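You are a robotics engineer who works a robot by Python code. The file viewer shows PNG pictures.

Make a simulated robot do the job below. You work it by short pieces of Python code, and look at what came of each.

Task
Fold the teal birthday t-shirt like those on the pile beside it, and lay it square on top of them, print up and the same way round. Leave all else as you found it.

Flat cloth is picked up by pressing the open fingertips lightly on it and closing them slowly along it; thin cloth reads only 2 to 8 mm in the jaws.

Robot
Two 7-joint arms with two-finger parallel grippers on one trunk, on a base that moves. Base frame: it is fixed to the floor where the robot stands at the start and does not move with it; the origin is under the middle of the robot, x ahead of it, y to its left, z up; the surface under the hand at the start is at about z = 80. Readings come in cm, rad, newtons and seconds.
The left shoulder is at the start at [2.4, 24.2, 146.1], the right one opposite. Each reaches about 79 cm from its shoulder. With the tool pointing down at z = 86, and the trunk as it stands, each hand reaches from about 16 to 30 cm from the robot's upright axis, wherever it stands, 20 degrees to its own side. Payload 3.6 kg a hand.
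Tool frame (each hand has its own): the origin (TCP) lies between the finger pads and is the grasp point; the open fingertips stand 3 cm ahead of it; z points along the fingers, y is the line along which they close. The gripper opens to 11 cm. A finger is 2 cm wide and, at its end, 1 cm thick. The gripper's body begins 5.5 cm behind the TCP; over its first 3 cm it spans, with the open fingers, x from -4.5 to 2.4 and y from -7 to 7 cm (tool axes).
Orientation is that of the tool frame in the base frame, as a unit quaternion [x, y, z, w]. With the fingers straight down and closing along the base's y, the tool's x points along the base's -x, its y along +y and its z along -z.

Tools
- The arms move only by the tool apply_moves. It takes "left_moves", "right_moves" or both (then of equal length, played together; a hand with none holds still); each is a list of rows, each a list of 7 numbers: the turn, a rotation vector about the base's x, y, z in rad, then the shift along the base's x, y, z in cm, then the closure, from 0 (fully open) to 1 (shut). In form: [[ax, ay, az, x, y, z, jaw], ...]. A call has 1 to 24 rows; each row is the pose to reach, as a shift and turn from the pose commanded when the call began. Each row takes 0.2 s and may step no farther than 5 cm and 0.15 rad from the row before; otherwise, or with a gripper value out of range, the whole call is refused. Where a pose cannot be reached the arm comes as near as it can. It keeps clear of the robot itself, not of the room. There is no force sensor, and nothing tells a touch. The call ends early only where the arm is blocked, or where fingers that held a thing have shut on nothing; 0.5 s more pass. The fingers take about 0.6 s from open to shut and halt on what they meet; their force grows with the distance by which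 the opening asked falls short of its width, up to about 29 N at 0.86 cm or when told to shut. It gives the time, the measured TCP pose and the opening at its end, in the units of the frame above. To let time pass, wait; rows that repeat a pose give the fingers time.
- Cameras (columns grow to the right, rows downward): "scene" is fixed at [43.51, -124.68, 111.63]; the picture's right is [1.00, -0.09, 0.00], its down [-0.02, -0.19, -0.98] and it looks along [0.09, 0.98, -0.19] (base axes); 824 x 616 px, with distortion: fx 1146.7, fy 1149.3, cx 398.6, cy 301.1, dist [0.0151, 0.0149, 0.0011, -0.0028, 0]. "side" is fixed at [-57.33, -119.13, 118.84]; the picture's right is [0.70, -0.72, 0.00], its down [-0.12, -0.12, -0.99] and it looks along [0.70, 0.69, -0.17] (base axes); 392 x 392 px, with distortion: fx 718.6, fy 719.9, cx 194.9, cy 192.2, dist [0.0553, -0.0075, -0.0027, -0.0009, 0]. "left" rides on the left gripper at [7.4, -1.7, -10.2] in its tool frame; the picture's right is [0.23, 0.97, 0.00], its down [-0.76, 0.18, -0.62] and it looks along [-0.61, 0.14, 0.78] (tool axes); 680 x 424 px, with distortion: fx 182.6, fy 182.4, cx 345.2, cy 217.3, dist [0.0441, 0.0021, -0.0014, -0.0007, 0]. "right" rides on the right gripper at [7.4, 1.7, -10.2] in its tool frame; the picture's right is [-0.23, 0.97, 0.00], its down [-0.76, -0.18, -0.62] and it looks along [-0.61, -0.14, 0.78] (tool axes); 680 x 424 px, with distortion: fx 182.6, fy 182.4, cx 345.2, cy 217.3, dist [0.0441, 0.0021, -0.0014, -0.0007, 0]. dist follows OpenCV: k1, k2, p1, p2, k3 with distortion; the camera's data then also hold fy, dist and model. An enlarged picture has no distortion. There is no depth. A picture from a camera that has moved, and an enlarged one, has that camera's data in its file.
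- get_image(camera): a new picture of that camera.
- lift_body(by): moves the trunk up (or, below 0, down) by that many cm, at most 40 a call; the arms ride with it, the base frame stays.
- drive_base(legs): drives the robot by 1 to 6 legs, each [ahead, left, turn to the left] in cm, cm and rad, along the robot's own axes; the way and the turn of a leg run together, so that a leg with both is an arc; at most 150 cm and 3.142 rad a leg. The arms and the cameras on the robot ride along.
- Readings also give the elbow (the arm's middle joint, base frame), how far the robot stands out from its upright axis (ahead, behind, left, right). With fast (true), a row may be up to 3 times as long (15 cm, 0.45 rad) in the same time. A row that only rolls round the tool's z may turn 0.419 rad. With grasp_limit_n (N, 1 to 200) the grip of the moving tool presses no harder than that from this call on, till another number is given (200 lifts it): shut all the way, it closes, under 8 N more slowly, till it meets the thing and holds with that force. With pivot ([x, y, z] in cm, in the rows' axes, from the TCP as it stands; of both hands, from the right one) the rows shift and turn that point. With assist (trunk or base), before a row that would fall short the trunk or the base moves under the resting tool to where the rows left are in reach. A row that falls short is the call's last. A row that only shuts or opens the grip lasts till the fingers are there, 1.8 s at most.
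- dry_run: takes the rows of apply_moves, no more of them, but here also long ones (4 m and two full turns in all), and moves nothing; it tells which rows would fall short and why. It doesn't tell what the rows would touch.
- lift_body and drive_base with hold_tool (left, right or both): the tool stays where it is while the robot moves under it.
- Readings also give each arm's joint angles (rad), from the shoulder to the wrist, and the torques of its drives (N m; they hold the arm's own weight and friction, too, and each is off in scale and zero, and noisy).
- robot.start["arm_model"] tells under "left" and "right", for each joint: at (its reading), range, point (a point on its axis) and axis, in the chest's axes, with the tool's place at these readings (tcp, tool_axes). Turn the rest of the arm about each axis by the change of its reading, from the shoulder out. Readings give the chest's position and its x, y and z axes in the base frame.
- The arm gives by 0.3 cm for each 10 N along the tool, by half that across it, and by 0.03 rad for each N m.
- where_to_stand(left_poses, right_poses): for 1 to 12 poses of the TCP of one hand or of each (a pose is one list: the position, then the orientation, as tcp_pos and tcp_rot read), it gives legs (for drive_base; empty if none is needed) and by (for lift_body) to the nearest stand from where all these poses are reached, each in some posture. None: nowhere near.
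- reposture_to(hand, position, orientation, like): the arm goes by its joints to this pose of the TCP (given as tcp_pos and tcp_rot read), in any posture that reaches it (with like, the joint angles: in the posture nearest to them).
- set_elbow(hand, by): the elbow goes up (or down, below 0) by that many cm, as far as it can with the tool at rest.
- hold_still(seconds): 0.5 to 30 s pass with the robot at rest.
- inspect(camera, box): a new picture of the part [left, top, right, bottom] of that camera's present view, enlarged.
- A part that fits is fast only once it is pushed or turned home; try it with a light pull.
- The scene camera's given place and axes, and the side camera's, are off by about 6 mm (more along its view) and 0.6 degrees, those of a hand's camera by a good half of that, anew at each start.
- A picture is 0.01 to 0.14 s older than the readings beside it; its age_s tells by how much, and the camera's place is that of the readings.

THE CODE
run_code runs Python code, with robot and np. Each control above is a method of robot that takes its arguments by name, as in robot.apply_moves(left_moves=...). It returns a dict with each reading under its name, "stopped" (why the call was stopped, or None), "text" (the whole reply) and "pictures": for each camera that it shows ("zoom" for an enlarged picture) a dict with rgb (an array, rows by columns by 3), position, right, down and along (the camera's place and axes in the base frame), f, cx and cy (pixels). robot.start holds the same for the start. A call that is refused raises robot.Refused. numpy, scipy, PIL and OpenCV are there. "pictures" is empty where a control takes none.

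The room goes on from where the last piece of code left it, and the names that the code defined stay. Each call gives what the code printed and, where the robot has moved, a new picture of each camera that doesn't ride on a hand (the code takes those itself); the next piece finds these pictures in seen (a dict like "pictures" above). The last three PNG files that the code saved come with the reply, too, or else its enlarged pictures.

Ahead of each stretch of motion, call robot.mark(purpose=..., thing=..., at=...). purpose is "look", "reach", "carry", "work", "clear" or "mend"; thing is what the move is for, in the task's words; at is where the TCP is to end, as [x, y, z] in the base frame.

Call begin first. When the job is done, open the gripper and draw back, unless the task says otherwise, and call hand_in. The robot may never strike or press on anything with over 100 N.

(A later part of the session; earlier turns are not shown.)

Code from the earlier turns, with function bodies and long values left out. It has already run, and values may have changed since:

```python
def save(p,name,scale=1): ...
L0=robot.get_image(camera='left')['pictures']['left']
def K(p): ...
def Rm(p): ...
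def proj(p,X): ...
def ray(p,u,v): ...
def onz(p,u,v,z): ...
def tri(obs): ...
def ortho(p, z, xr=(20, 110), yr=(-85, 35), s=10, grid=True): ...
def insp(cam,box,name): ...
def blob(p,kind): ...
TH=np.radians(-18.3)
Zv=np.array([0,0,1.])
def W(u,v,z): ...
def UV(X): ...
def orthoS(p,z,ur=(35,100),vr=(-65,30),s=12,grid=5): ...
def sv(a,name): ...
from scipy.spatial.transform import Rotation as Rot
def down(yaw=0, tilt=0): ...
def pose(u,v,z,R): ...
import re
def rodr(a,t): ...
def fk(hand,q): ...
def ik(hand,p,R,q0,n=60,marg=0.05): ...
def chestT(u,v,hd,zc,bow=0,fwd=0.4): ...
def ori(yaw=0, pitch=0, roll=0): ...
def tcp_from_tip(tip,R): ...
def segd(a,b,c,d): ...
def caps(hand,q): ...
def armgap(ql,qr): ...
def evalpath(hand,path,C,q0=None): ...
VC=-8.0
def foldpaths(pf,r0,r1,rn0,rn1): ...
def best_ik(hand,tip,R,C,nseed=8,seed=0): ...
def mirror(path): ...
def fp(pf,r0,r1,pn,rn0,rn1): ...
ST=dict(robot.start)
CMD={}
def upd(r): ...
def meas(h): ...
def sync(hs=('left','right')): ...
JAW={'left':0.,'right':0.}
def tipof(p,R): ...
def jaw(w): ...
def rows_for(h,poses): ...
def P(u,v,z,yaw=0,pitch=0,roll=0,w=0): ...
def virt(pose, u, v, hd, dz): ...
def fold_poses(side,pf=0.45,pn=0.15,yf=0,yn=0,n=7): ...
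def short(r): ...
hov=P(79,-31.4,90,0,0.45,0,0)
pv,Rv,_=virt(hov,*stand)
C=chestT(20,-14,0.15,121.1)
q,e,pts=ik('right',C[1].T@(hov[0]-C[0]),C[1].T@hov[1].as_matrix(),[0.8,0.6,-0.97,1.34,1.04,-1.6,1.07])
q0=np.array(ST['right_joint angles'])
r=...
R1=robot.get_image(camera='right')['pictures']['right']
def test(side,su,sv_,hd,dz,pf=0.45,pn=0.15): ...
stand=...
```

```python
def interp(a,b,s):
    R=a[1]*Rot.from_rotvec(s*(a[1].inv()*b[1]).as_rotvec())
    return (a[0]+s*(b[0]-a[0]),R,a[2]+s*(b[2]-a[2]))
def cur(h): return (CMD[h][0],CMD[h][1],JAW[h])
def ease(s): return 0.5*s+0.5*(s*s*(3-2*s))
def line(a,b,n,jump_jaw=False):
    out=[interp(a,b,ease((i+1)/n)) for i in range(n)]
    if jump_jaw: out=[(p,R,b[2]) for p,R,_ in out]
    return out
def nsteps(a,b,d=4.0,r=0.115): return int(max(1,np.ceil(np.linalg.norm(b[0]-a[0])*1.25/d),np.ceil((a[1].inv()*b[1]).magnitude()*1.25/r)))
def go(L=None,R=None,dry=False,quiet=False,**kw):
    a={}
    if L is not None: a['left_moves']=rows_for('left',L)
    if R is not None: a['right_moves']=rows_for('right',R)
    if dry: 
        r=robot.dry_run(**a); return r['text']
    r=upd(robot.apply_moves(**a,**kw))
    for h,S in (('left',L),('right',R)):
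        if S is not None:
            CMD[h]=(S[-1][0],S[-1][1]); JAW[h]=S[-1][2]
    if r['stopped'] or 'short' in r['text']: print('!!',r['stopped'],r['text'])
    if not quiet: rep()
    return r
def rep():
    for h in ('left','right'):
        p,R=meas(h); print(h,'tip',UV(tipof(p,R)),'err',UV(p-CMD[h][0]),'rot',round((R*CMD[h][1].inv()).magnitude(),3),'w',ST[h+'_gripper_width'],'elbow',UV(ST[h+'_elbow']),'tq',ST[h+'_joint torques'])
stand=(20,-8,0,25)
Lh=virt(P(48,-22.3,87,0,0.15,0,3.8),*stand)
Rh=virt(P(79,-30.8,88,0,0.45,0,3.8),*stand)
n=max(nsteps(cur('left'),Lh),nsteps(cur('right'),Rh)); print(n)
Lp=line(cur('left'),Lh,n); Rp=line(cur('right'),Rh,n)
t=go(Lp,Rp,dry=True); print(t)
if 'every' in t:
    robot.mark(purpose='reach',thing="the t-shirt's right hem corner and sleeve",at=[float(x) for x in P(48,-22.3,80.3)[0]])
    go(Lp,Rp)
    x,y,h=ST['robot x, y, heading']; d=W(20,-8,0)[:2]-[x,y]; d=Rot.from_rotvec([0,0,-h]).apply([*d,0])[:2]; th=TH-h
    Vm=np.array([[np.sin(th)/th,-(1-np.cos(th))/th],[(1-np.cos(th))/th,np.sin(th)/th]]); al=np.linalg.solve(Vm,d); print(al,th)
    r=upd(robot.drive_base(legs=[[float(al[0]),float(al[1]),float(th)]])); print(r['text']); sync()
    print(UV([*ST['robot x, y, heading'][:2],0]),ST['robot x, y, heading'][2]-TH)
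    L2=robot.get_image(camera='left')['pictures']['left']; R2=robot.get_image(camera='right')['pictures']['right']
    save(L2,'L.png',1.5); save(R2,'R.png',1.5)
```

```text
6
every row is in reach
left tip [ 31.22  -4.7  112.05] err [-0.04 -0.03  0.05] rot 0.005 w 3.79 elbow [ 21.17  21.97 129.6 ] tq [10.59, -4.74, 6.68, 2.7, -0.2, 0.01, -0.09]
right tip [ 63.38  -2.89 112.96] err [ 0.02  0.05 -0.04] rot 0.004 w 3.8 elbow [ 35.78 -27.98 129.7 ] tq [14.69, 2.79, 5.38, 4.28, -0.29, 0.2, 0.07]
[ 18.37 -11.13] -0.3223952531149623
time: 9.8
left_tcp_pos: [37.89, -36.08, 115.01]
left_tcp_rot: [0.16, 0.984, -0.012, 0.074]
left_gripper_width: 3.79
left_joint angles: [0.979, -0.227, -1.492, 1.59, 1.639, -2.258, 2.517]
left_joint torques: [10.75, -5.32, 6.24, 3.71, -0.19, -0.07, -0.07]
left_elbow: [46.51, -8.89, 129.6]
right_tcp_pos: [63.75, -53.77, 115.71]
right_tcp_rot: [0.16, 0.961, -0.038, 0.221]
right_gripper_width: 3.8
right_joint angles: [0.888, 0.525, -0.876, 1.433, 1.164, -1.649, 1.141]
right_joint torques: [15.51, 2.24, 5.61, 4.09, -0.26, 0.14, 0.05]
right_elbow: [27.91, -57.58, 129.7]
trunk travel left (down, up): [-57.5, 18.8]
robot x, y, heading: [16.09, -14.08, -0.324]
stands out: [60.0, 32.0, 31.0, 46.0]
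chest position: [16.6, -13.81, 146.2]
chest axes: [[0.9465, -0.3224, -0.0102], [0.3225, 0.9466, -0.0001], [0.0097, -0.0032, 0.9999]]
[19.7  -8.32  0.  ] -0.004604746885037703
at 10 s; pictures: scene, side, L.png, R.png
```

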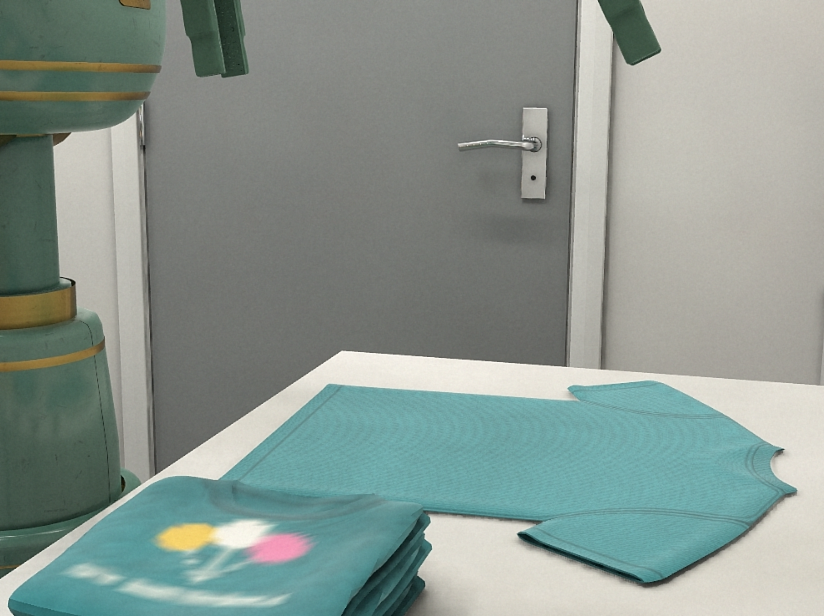

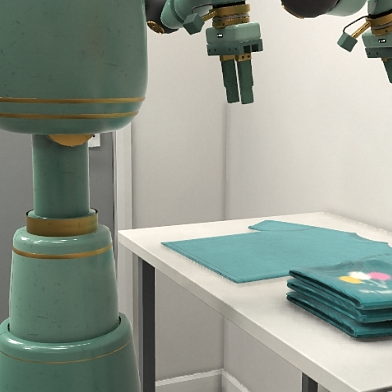

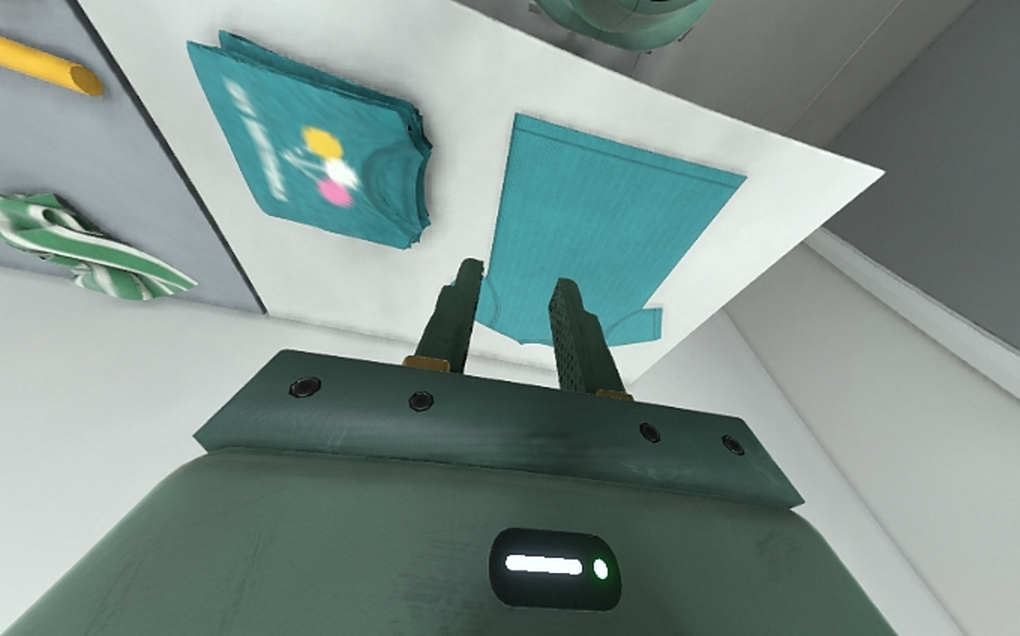

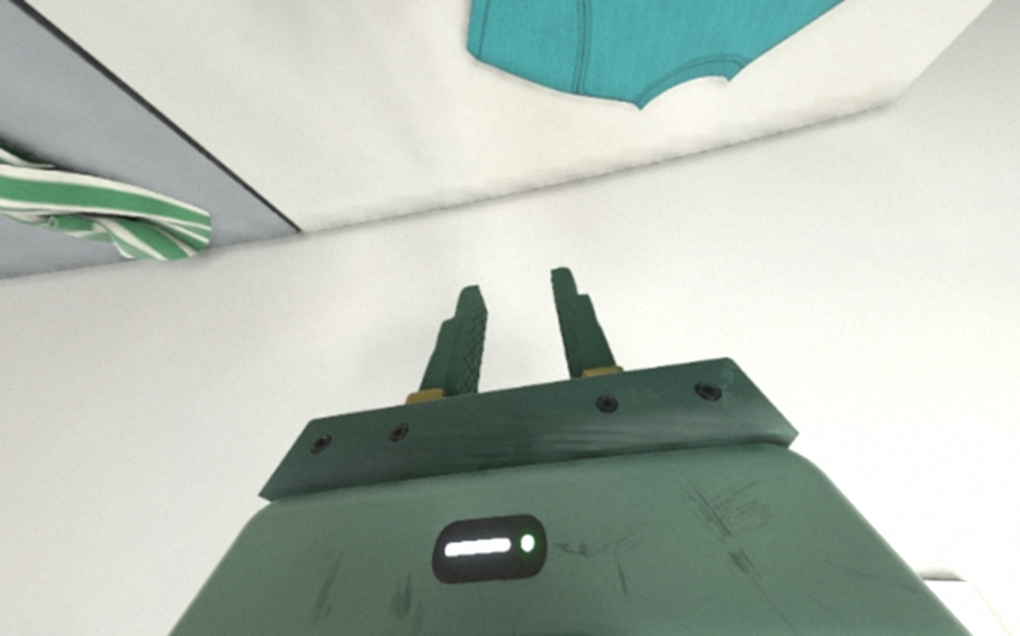

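```python
r=upd(robot.lift_body(by=-25)); print(r['text']); sync(); rep()
L3=robot.get_image(camera='left')['pictures']['left']; R3=robot.get_image(camera='right')['pictures']['right']
save(L3,'L.png',1.5); save(R3,'R.png',1.5)
sv(orthoS(L2,80.3,ur=(35,100),vr=(-65,30)),'a.png')
```

```text
time: 13.5
left_tcp_pos: [37.89, -36.05, 90.11]
left_tcp_rot: [0.159, 0.985, -0.012, 0.071]
left_gripper_width: 3.79
left_joint angles: [1.548, -0.307, -1.862, 1.689, 1.78, -1.696, 2.588]
left_joint torques: [10.42, -1.28, 7.3, 1.13, -0.19, 0.04, -0.14]
left_elbow: [53.22, -13.48, 115.8]
right_tcp_pos: [63.77, -53.76, 90.76]
right_tcp_rot: [0.16, 0.961, -0.038, 0.221]
right_gripper_width: 3.8
right_joint angles: [0.843, 0.545, -0.724, 1.651, 1.148, -1.817, 1.225]
right_joint torques: [13.4, 3.17, 5.37, 4.42, -0.14, 0.12, -0.02]
right_elbow: [28.7, -58.79, 101.49]
trunk travel left (down, up): [-32.5, 43.8]
robot x, y, heading: [16.08, -14.07, -0.324]
stands out: [60.0, 32.0, 31.0, 46.0]
chest position: [20.57, -15.17, 121.17]
chest axes: [[0.9391, -0.3197, -0.1262], [0.3223, 0.9467, 0.0001], [0.1194, -0.0408, 0.992]]
left tip [ 47.72 -22.33  87.14] err [0. 0. 0.] rot 0.0 w 3.79 elbow [ 54.76   3.91 115.8 ] tq [10.42, -1.28, 7.3, 1.13, -0.19, 0.04, -0.14]
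right tip [ 78.74 -31.04  88.06] err [0. 0. 0.] rot 0.0 w 3.8 elbow [ 45.71 -46.81 101.49] tq [13.4, 3.17, 5.37, 4.42, -0.14, 0.12, -0.02]
at 14 s; pictures: scene, side, L.png, R.png, a.png
```

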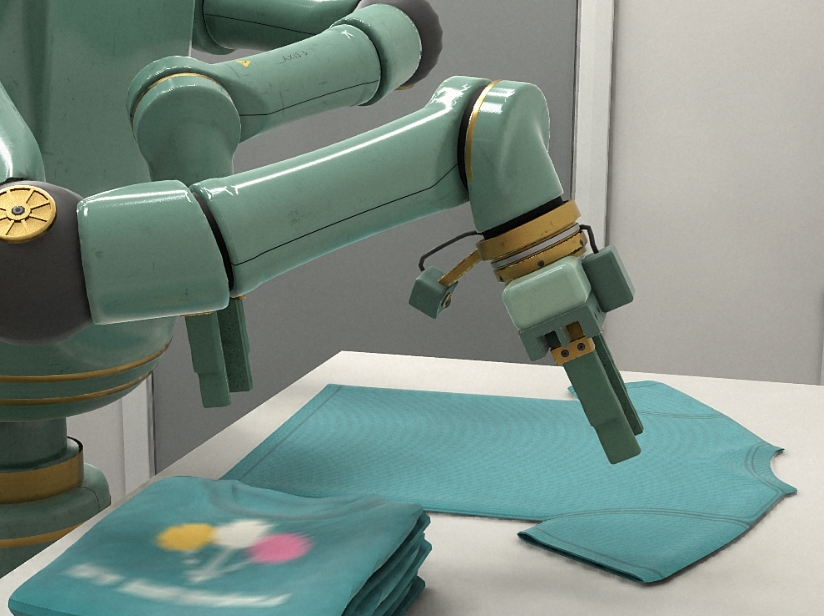

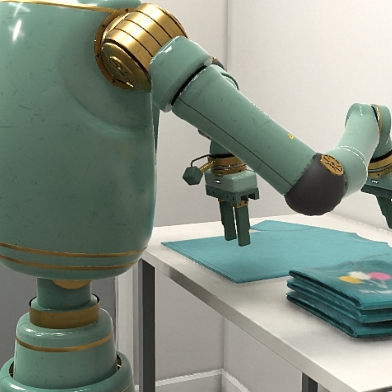

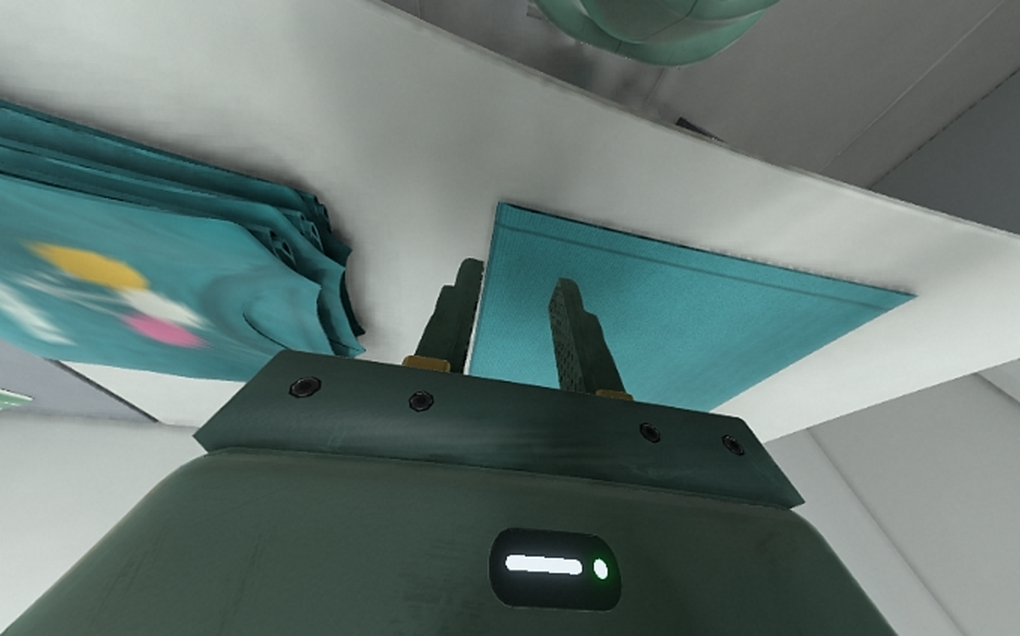

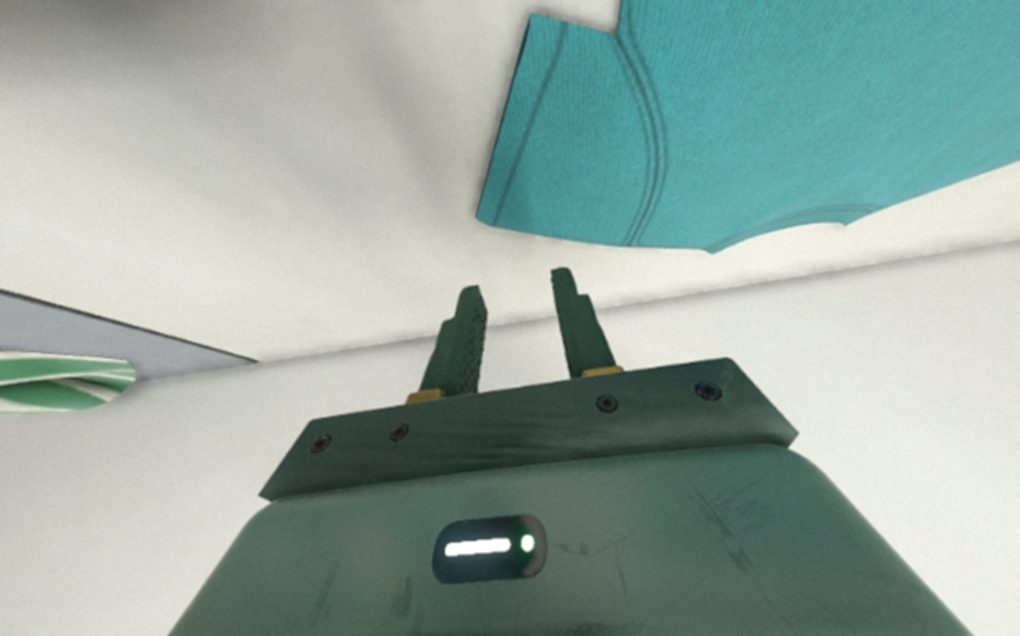

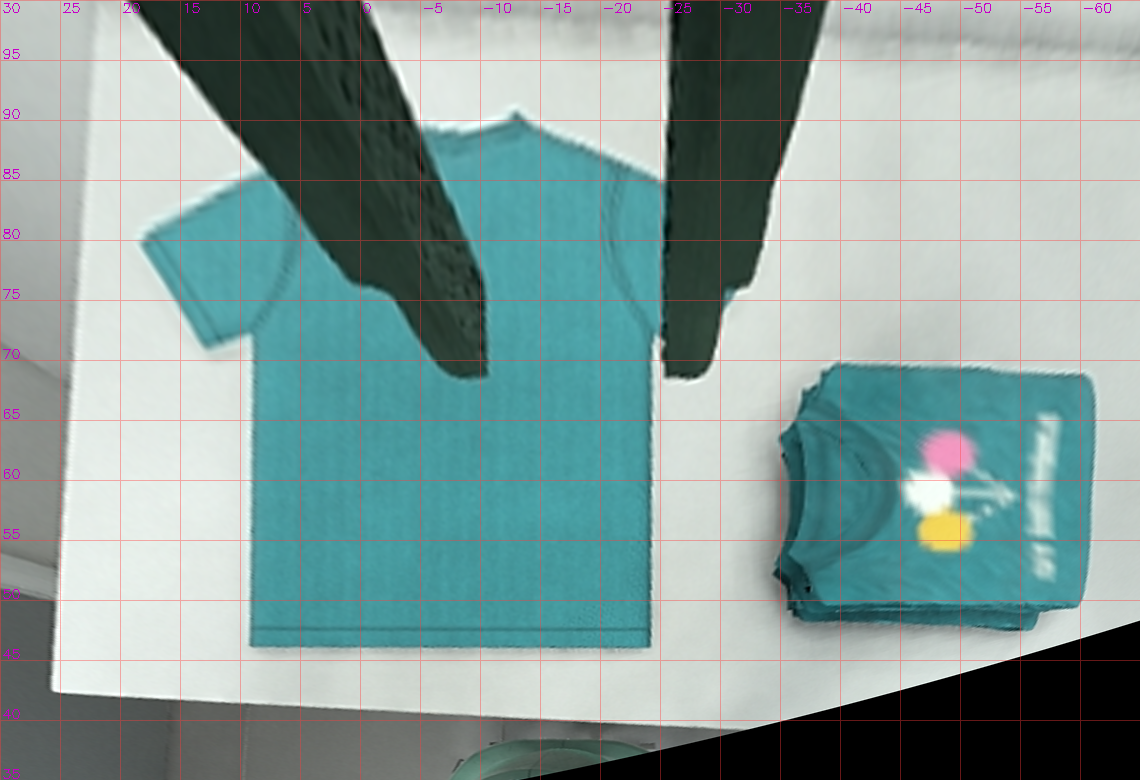

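```python
print('hemR',[ (UV(a),b) for a,b in [tri([(L3,499/1.5-.17,202/1.5-.17),(L2,516/1.5-.17,113/1.5-.17)]),tri([(L3,499/1.5-.17,202/1.5-.17),(L0,79.5,66)])]])
print('hemL',[ (UV(a),b) for a,b in [tri([(L3,917/1.5-.17,295/1.5-.17),(L2,747/1.5-.17,177/1.5-.17)])]])
print('sleeve tip',[ (UV(a),b) for a,b in [tri([(R3,476/1.5-.17,217/1.5-.17),(R2,467/1.5-.17,50/1.5-.17),(R1,451/2-.25,257/2-.25)])]])
print('cuff low',[ (UV(a),b) for a,b in [tri([(R3,532/1.5-.17,14/1.5-.17),(R1,453/2-.25,177/2-.25)])]])
print('collar R',[ (UV(a),b) for a,b in [tri([(R3,713/1.5-.17,253/1.5-.17),(R2,641/1.5-.17,109/1.5-.17),(R1,633/2-.25,311/2-.25)])]])
def hs(*ims):
    h=max(i.shape[0] for i in ims); return np.hstack([np.pad(i,((0,h-i.shape[0]),(0,6),(0,0))) for i in ims])
sv(hs(orthoS(L3,80.5,ur=(42,58),vr=(-30,-14),s=36,grid=1),orthoS(R3,80.5,ur=(70,92),vr=(-37,-17),s=30,grid=1)),'a.png')
ZL=insp('left',[290,110,410,230],'z1.png'); ZR=insp('right',[290,110,410,230],'z2.png')
# fingertip corners as the model has them
for h,p in (('left',L3),('right',R3)):
    pp,RR=meas(h); w=ST[h+'_gripper_width']/2
    print(h,[np.round(proj(ZL if h=='left' else ZR,pp+RR.apply([1,s*w,3]))[0]) for s in (-1,1)])
```

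```text
hemR [(array([ 45.87, -24.11,  81.76]), array([0.08, 0.08])), (array([ 46.13, -24.22,  80.7 ]), array([0.18, 0.18]))]
hemL [(array([46.29,  9.13, 80.43]), array([0.1, 0.1]))]
sleeve tip [(array([ 80.31, -33.9 ,  80.46]), array([0.14, 0.17, 0.23]))]
cuff low [(array([ 71.39, -28.18,  80.87]), array([0.11, 0.11]))]
collar R [(array([ 91.76, -13.55,  80.21]), array([0.03, 0.09, 0.11]))]
left [array([250., 224.]), array([416., 260.])]
right [array([231., 257.]), array([398., 221.])]
at 14 s; pictures: a.png, z1.png, z2.png
```

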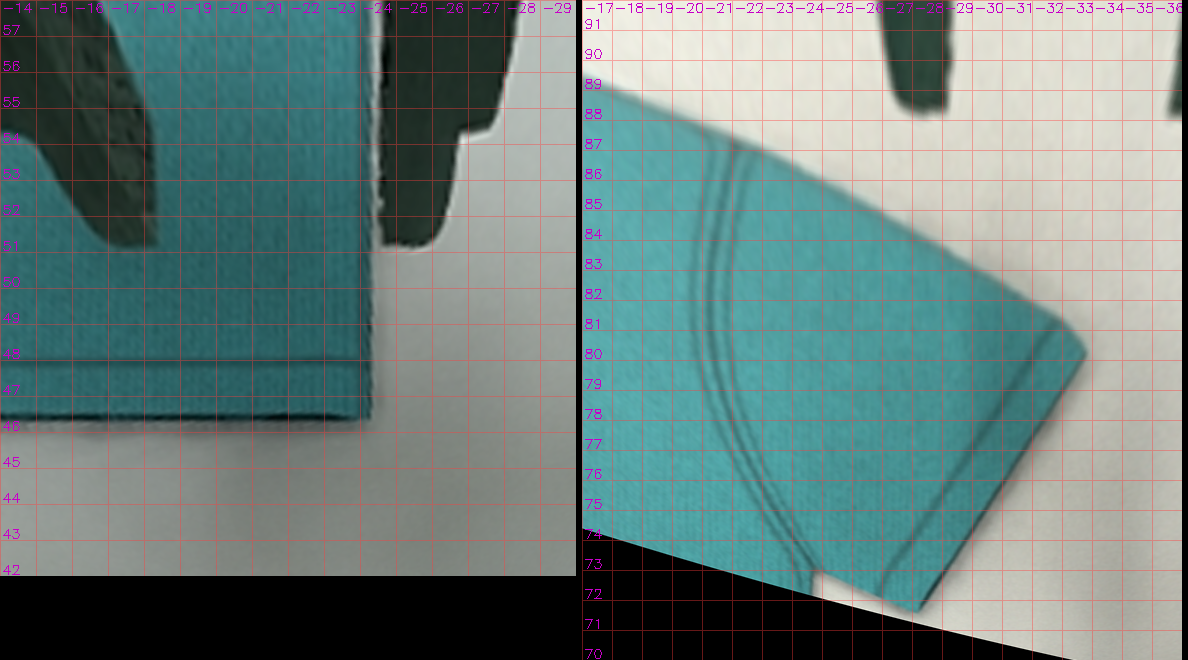

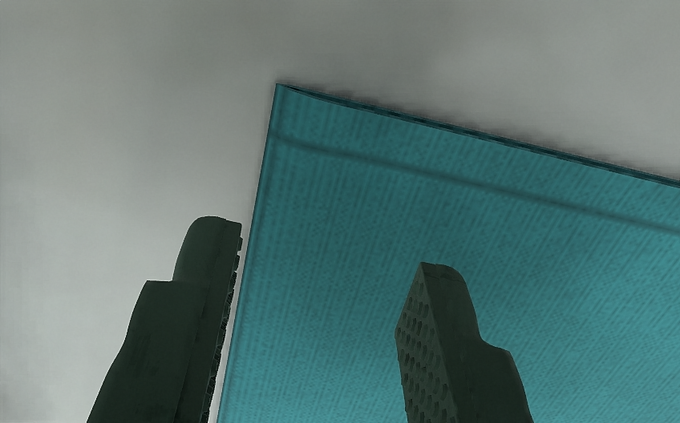

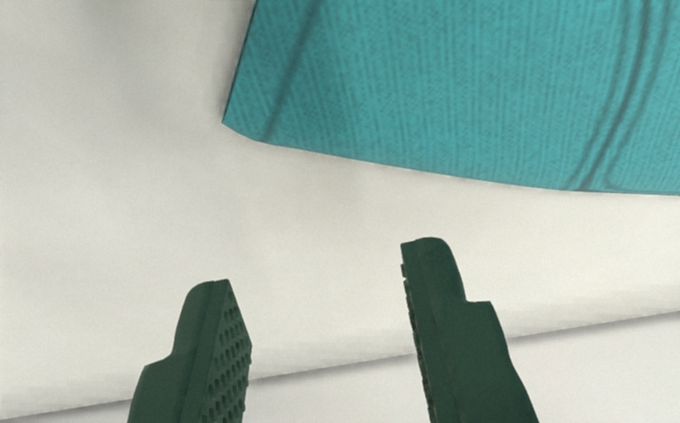

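```python
def arc(u0,u1,v0,v1,z0,z1,h,p0,p1,r1,n,w=0):
    out=[]
    for i in range(1,n+1):
        s=ease(i/n); a=np.pi*s
        c=(1-np.cos(a))/2
        out.append(P(u0+(u1-u0)*c,v0+(v1-v0)*c,z0+(z1-z0)*c+h*np.sin(a),0,p0+(p1-p0)*s,r1*s,w))
    return out
for pn0,pn1,rn,pf0,pf1,rf in [(0,0,-0.5,0.1,0.3,-0.2),(0,0,-0.7,0,0.3,-0.4),(0,0,-0.7,0,0.45,-0.5),(0,-0.15,-0.7,0,0.2,-0.3),(0.1,0.1,-0.6,0.15,0.3,-0.3)]:
    Lp=[P(47.8,-21.5,80.3,0,pn0,0,3.8),P(47.8,-19.9,80.3,0,pn0,0,0)]+arc(47.8,47.8,-19.9,-14.5,80.3,81.8,3.2,pn0,pn1,rn,10)
    Rp=[P(79.3,-30.5,80.3,0,pf0,0,3.8),P(79.3,-28.9,80.3,0,pf0,0,0)]+arc(79.3,79.3,-28.9,-6.9,80.3,81.8,8.5,pf0,pf1,rf,10)
    print(pn0,pn1,rn,pf0,pf1,rf,go(Lp,Rp,dry=True))
```

```text
0 0 -0.5 0.1 0.3 -0.2 every row is in reach
0 0 -0.7 0 0.3 -0.4 right hand would fall short: row 12 (row 12: joint 2 at its end (1 is at the shoulder); short by 1.4 cm and 0.017 rad; the last pose is in reach with the trunk moved by -15.0 cm; with assist the robot looks for a place from which the rows are in reach)
0 0 -0.7 0 0.45 -0.5 every row is in reach
0 -0.15 -0.7 0 0.2 -0.3 right hand would fall short: row 12 (row 12: joint 2 at its end (1 is at the shoulder); short by 1.8 cm and 0.017 rad; the last pose is in reach with the trunk moved by -15.0 cm; with assist the robot looks for a place from which the rows are in reach)
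0.1 0.1 -0.6 0.15 0.3 -0.3 every row is in reach
at 14 s; pictures: scene, side
```

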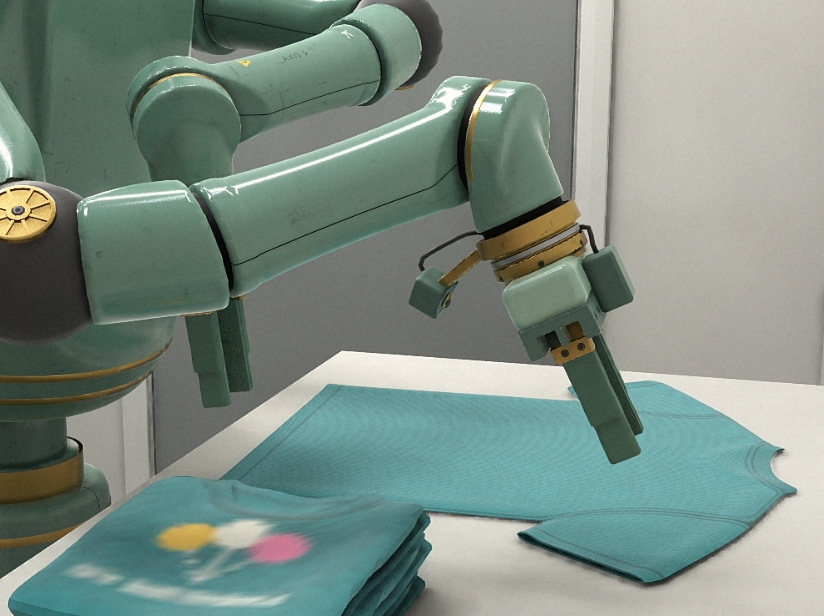

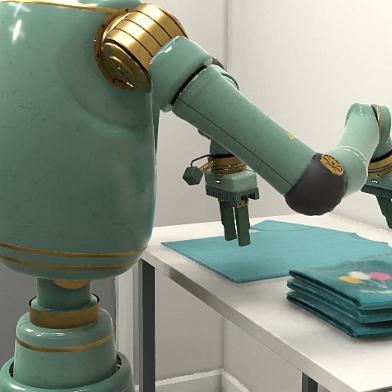

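```python
def snap(h): return robot.get_image(camera=h)['pictures'][h]
def zoom(cam,box): return robot.inspect(camera=cam,box=box)['pictures']['zoom']
def both(name='h.png',box=[250,90,450,260]):
    a=zoom('left',box); b=zoom('right',box); sv(hs(a['rgb'],b['rgb']),name); return a,b
Lg=P(47.8,-21.5,80.9,0,0,0,3.8); Rg=P(79.3,-30.5,80.9,0,0,0,3.8)
robot.mark(purpose='reach',thing="the t-shirt's right hem corner and sleeve",at=[float(x) for x in Lg[0]])
Lp=line(cur('left'),Lg,6); Rp=line(cur('right'),Rg,6)
go(Lp,Rp)
a,b=both()
ZS=insp('scene',[500,480,700,616],'z1.png'); ZD=insp('side',[200,230,280,310],'z2.png')
```

```text
left tip [ 47.82 -21.49  80.78] err [-0.01  0.01 -0.12] rot 0.008 w 3.79 elbow [ 54.09   5.57 110.69] tq [12.04, -3.2, 7.45, 1.83, -0.07, -0.01, 0.02]
right tip [ 79.33 -30.58  80.86] err [ 0.04 -0.09 -0.04] rot 0.003 w 3.8 elbow [ 51.67 -39.05 104.29] tq [16.44, 1.53, 3.58, 4.89, -0.05, 0.03, 0.03]
at 15 s; pictures: scene, side, h.png, z1.png, z2.png
```

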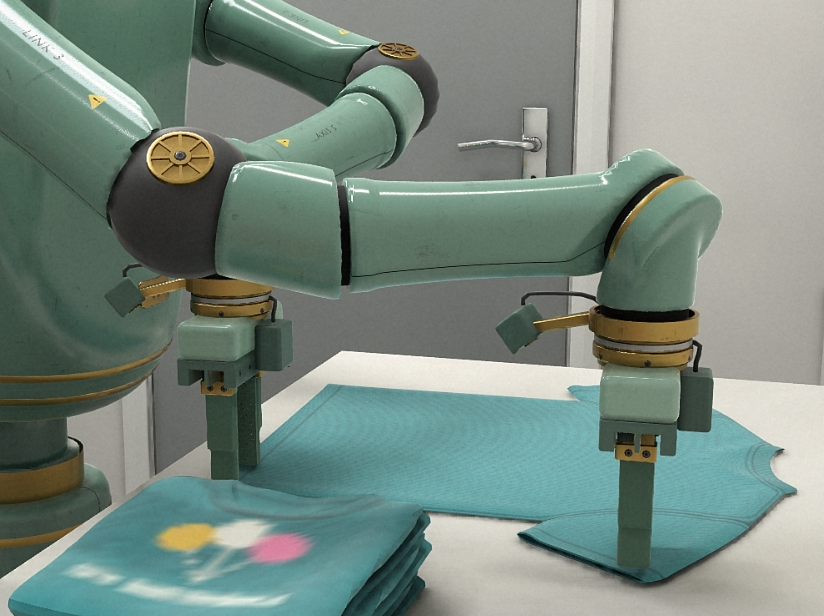

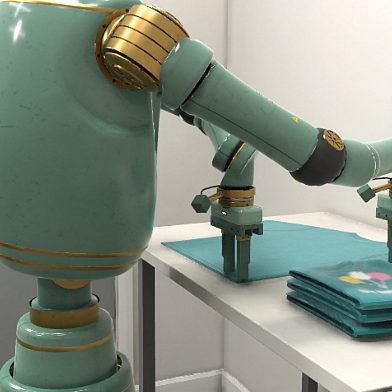

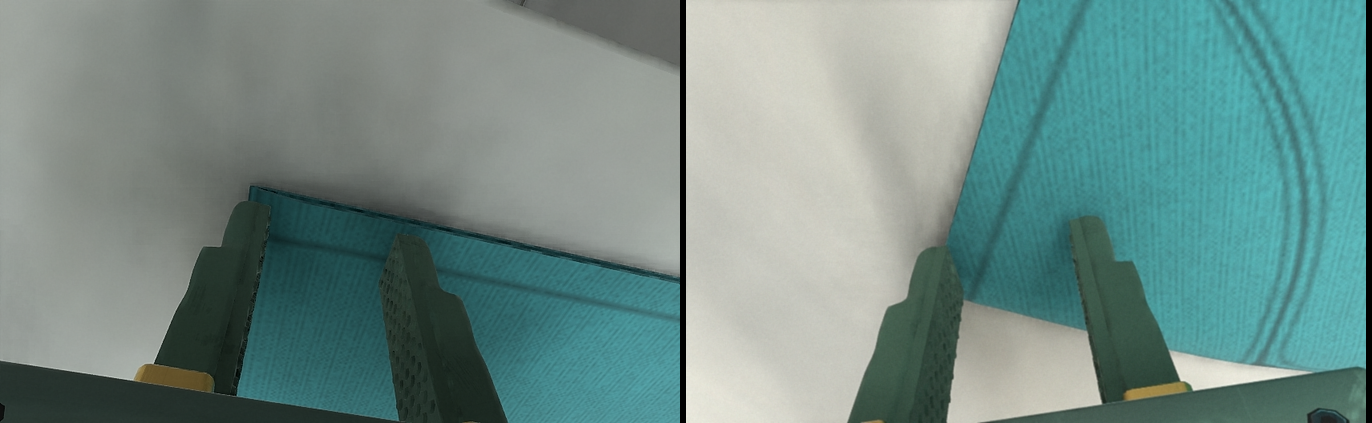

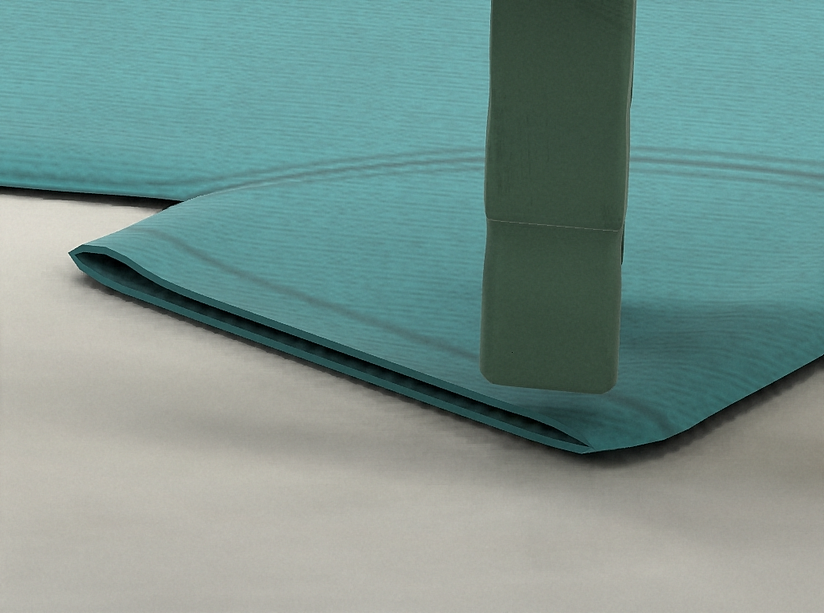

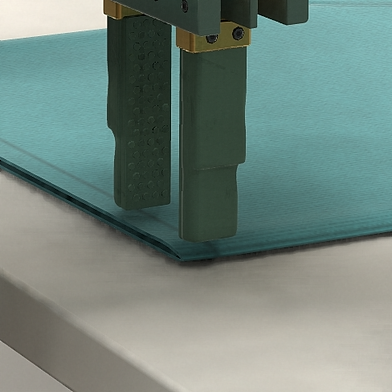

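```python
Lg=P(47.8,-21.3,80.15,0,0,0,3.8); Rg=P(79.4,-30.2,80.15,0,0,0,3.8)
go(line(cur('left'),Lg,2),line(cur('right'),Rg,2))
a,b=both()
ZS=insp('scene',[500,480,700,616],'z1.png'); ZD=insp('side',[200,230,280,310],'z2.png')
```

```text
left tip [ 47.88 -21.35  80.15] err [ 0.05 -0.06  0.  ] rot 0.01 w 3.78 elbow [ 53.99   5.62 110.3 ] tq [10.71, -2.84, 5.4, 1.59, 0.23, 0.03, -0.02]
right tip [ 79.42 -30.17  80.09] err [ 0.02  0.02 -0.06] rot 0.003 w 3.8 elbow [ 51.8  -38.48 104.3 ] tq [16.66, 1.38, 3.31, 4.9, 0.05, -0.03, 0.04]
at 16 s; pictures: scene, side, h.png, z1.png, z2.png
```

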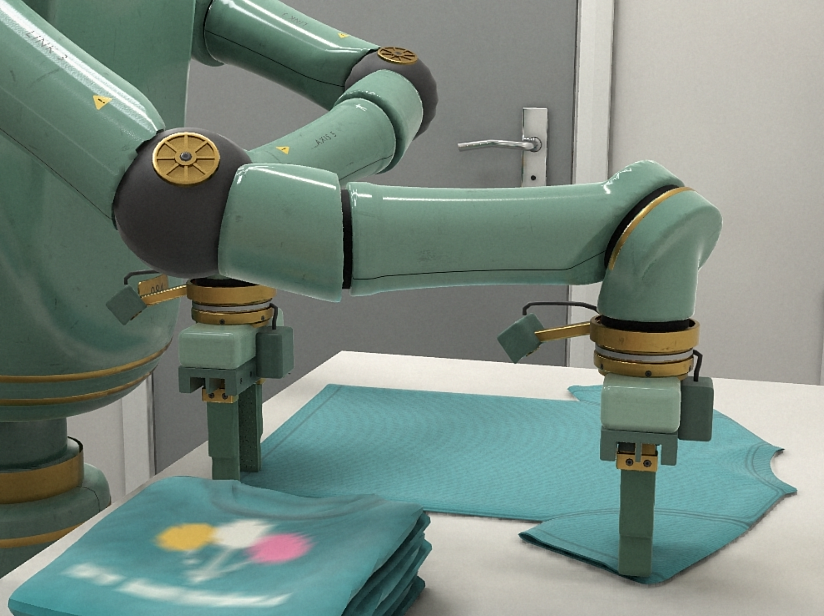

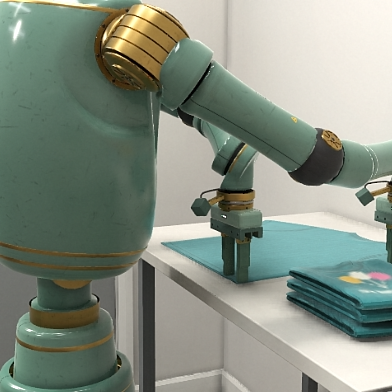

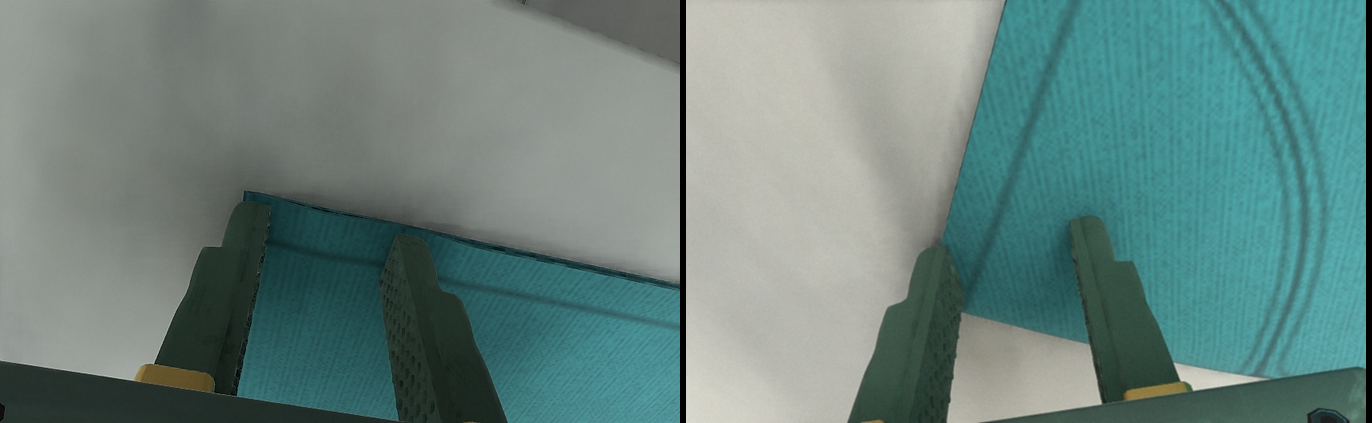

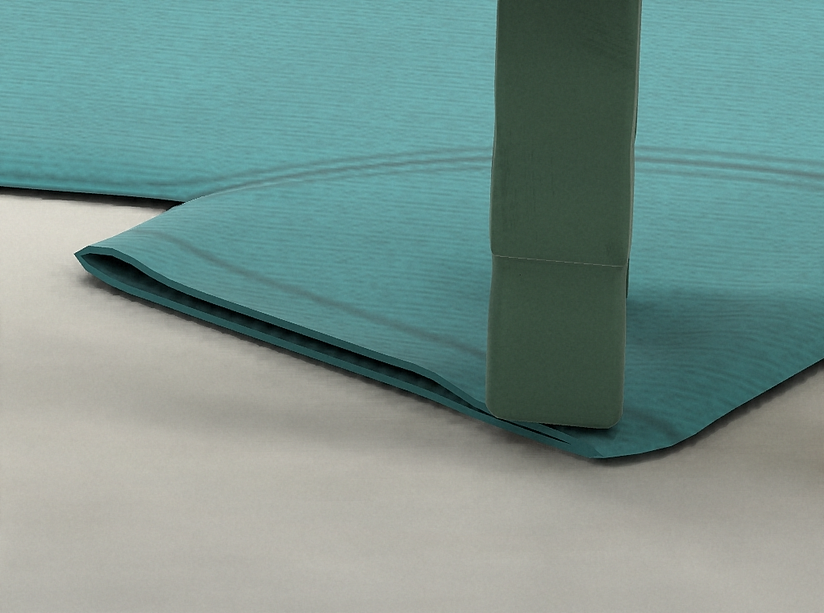

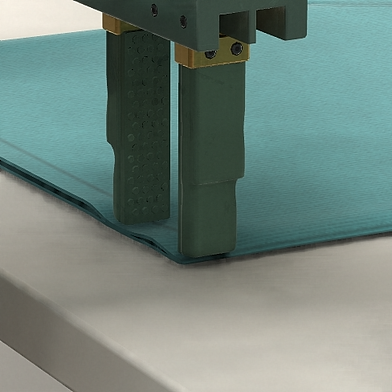

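```python
def pinch(u,v,z,du,dv,w0=3.8,yaw=0,pitch=0,ws=(3.35,2.9,2.45,2.0,1.55)):
    # close while shifting by (du,dv) per unit of half-gap, so that one finger stays put
    out=[P(u,v,z,yaw,pitch,0,w0)]
    for w in ws:
        k=(w0-w)/2; out.append(P(u+du*k,v+dv*k,z,yaw,pitch,0,w))
    k=(w0-0.9)/2
    out+= [P(u+du*k,v+dv*k,z,yaw,pitch,0,0)]*3
    return out
robot.mark(purpose='reach',thing="pinch the t-shirt's right hem corner and sleeve",at=[float(x) for x in P(47.8,-19.85,80.1)[0]])
go(pinch(47.8,-21.3,80.1,0,1),pinch(79.4,-30.2,79.87,0,1))
a,b=both()
ZS=insp('scene',[500,480,700,616],'z1.png'); ZD=insp('side',[200,230,280,310],'z2.png')
```

```text
left tip [ 47.82 -19.97  80.16] err [ 0.   -0.11  0.06] rot 0.008 w 0.64 elbow [ 54.47   6.96 110.39] tq [10.84, -2.08, 5.03, 1.21, 0.23, -0.13, -0.1]
right tip [ 79.48 -28.84  79.99] err [ 0.06 -0.09  0.12] rot 0.004 w 0.32 elbow [ 51.9  -37.82 104.2 ] tq [13.96, 0.99, 2.4, 4.19, 0.2, 0.14, -0.04]
at 18 s; pictures: scene, side, h.png, z1.png, z2.png
```

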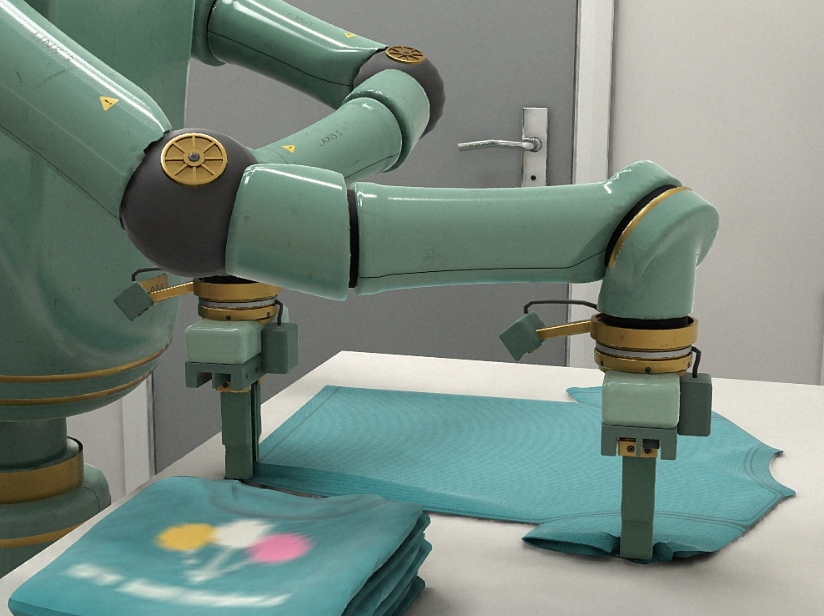

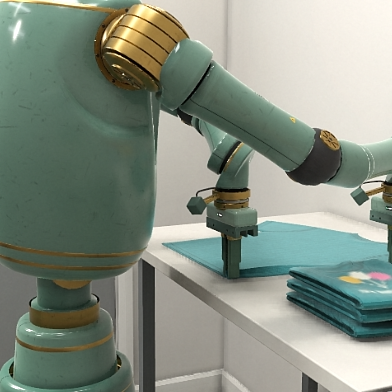

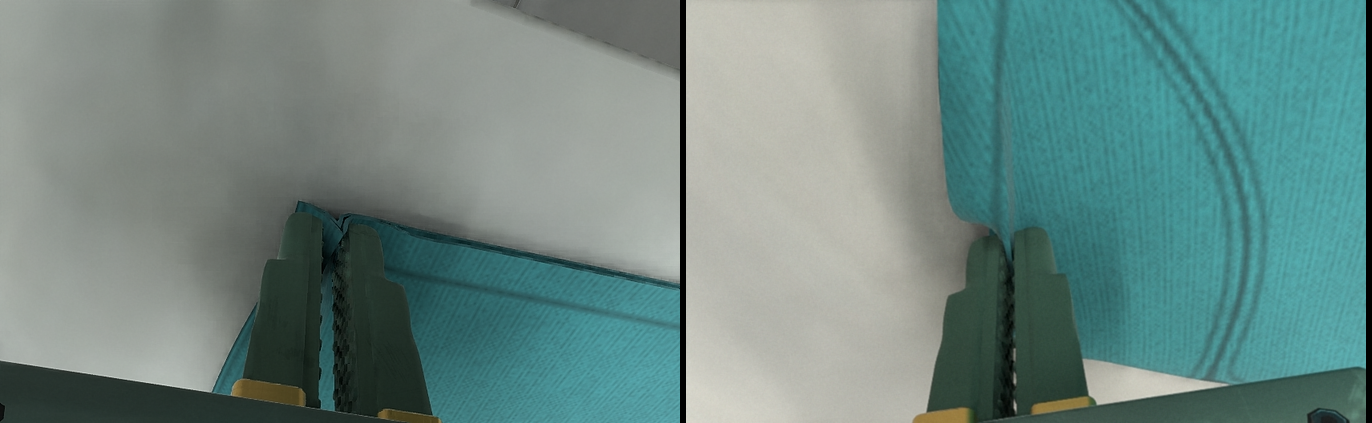

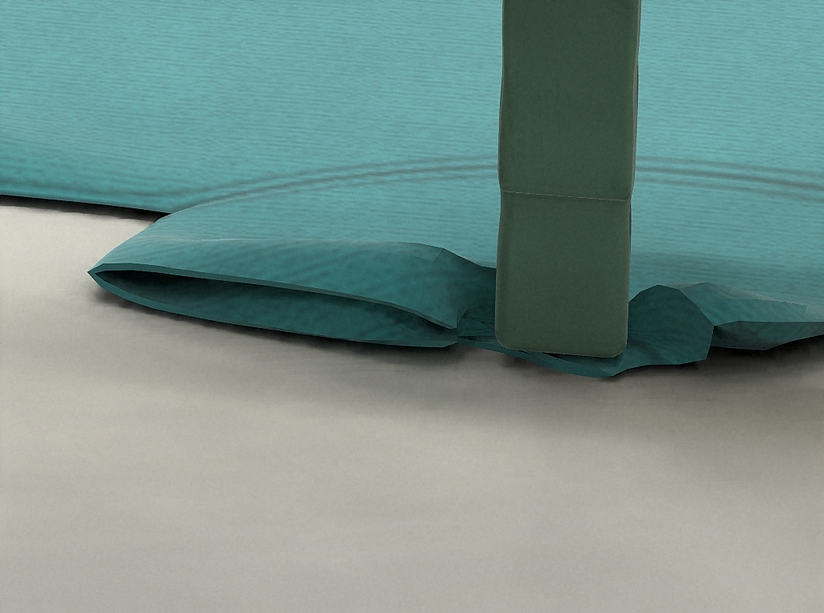

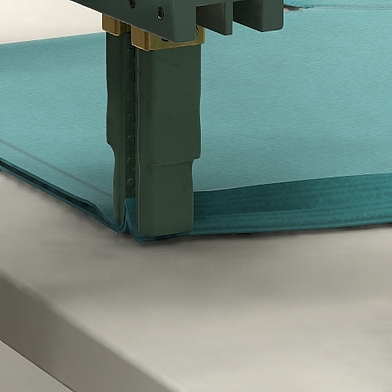

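```python
Lp=arc(47.8,47.8,-19.85,-14.8,80.1,82.0,2.8,0,0,-0.7,14)
Rp=arc(79.4,79.4,-28.75,-6.9,79.87,82.0,8.5,0,0.4,-0.45,14)
t=go(Lp,Rp,dry=True); print(t)
if 'every' in t:
    robot.mark(purpose='work',thing="fold the t-shirt's right side in",at=[float(x) for x in Rp[-1][0]])
    go(Lp,Rp)
    L4=snap('left');R4=snap('right'); sv(hs(L4['rgb'],R4['rgb']),'h.png')
    ZS=insp('scene',[200,340,824,616],'z1.png'); ZD=insp('side',[170,200,300,330],'z2.png')
```

```text
every row is in reach
left tip [ 47.87 -14.77  81.9 ] err [ 0.06  0.01 -0.08] rot 0.009 w 0.36 elbow [ 50.28  27.57 104.22] tq [10.36, -1.29, 5.57, 3.81, 0.03, 0.52, -0.07]
right tip [79.45 -6.96 81.88] err [ 0.05 -0.06 -0.12] rot 0.004 w 0.31 elbow [ 50.87 -17.2  109.11] tq [15.69, -4.0, 1.82, 2.35, -0.51, -0.23, -0.03]
at 21 s; pictures: scene, side, h.png, z1.png, z2.png
```

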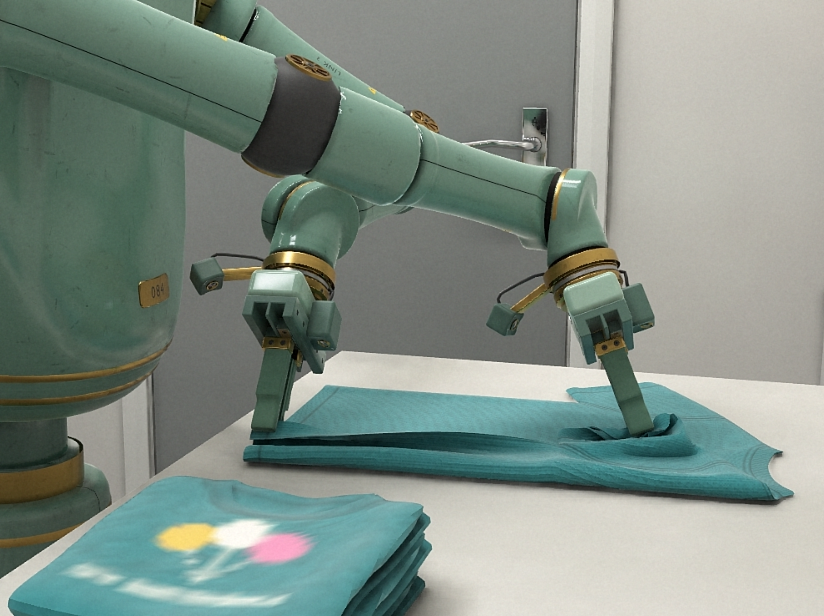

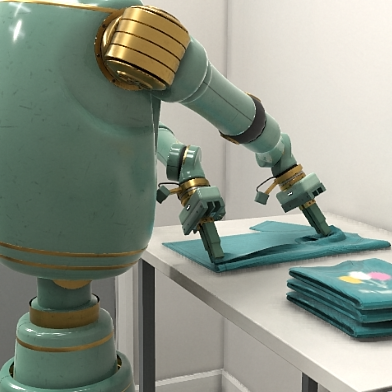

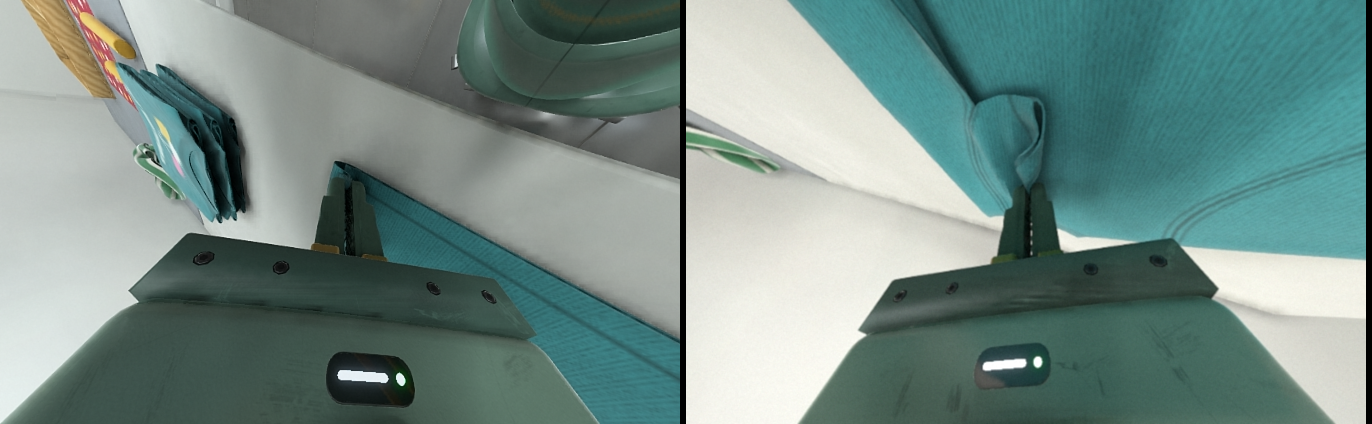

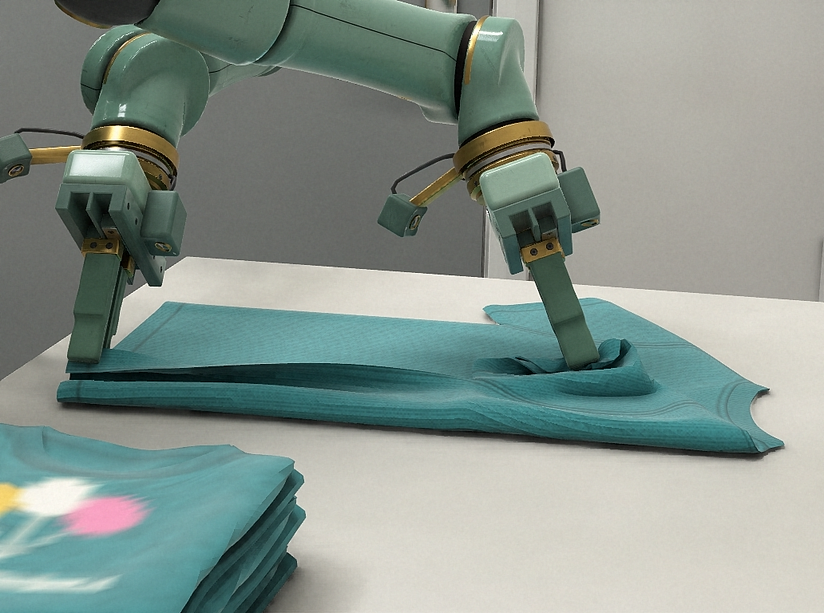

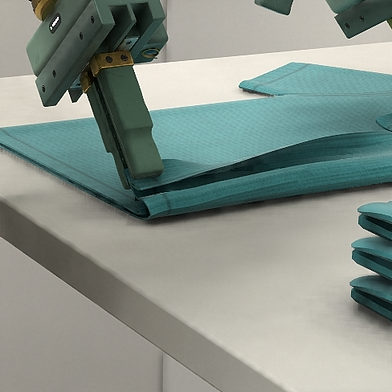

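```python
S4=seen['scene']
sv(hs(orthoS(S4,80.7,ur=(40,95),vr=(-25,20),s=12),orthoS(L4,80.7,ur=(40,60),vr=(-25,0),s=24,grid=1)),'a.png')
ZS=insp('scene',[540,380,740,500],'z1.png')
a,b=both(box=[260,70,440,220])
```

```text
at 21 s; pictures: a.png, z1.png, h.png
```

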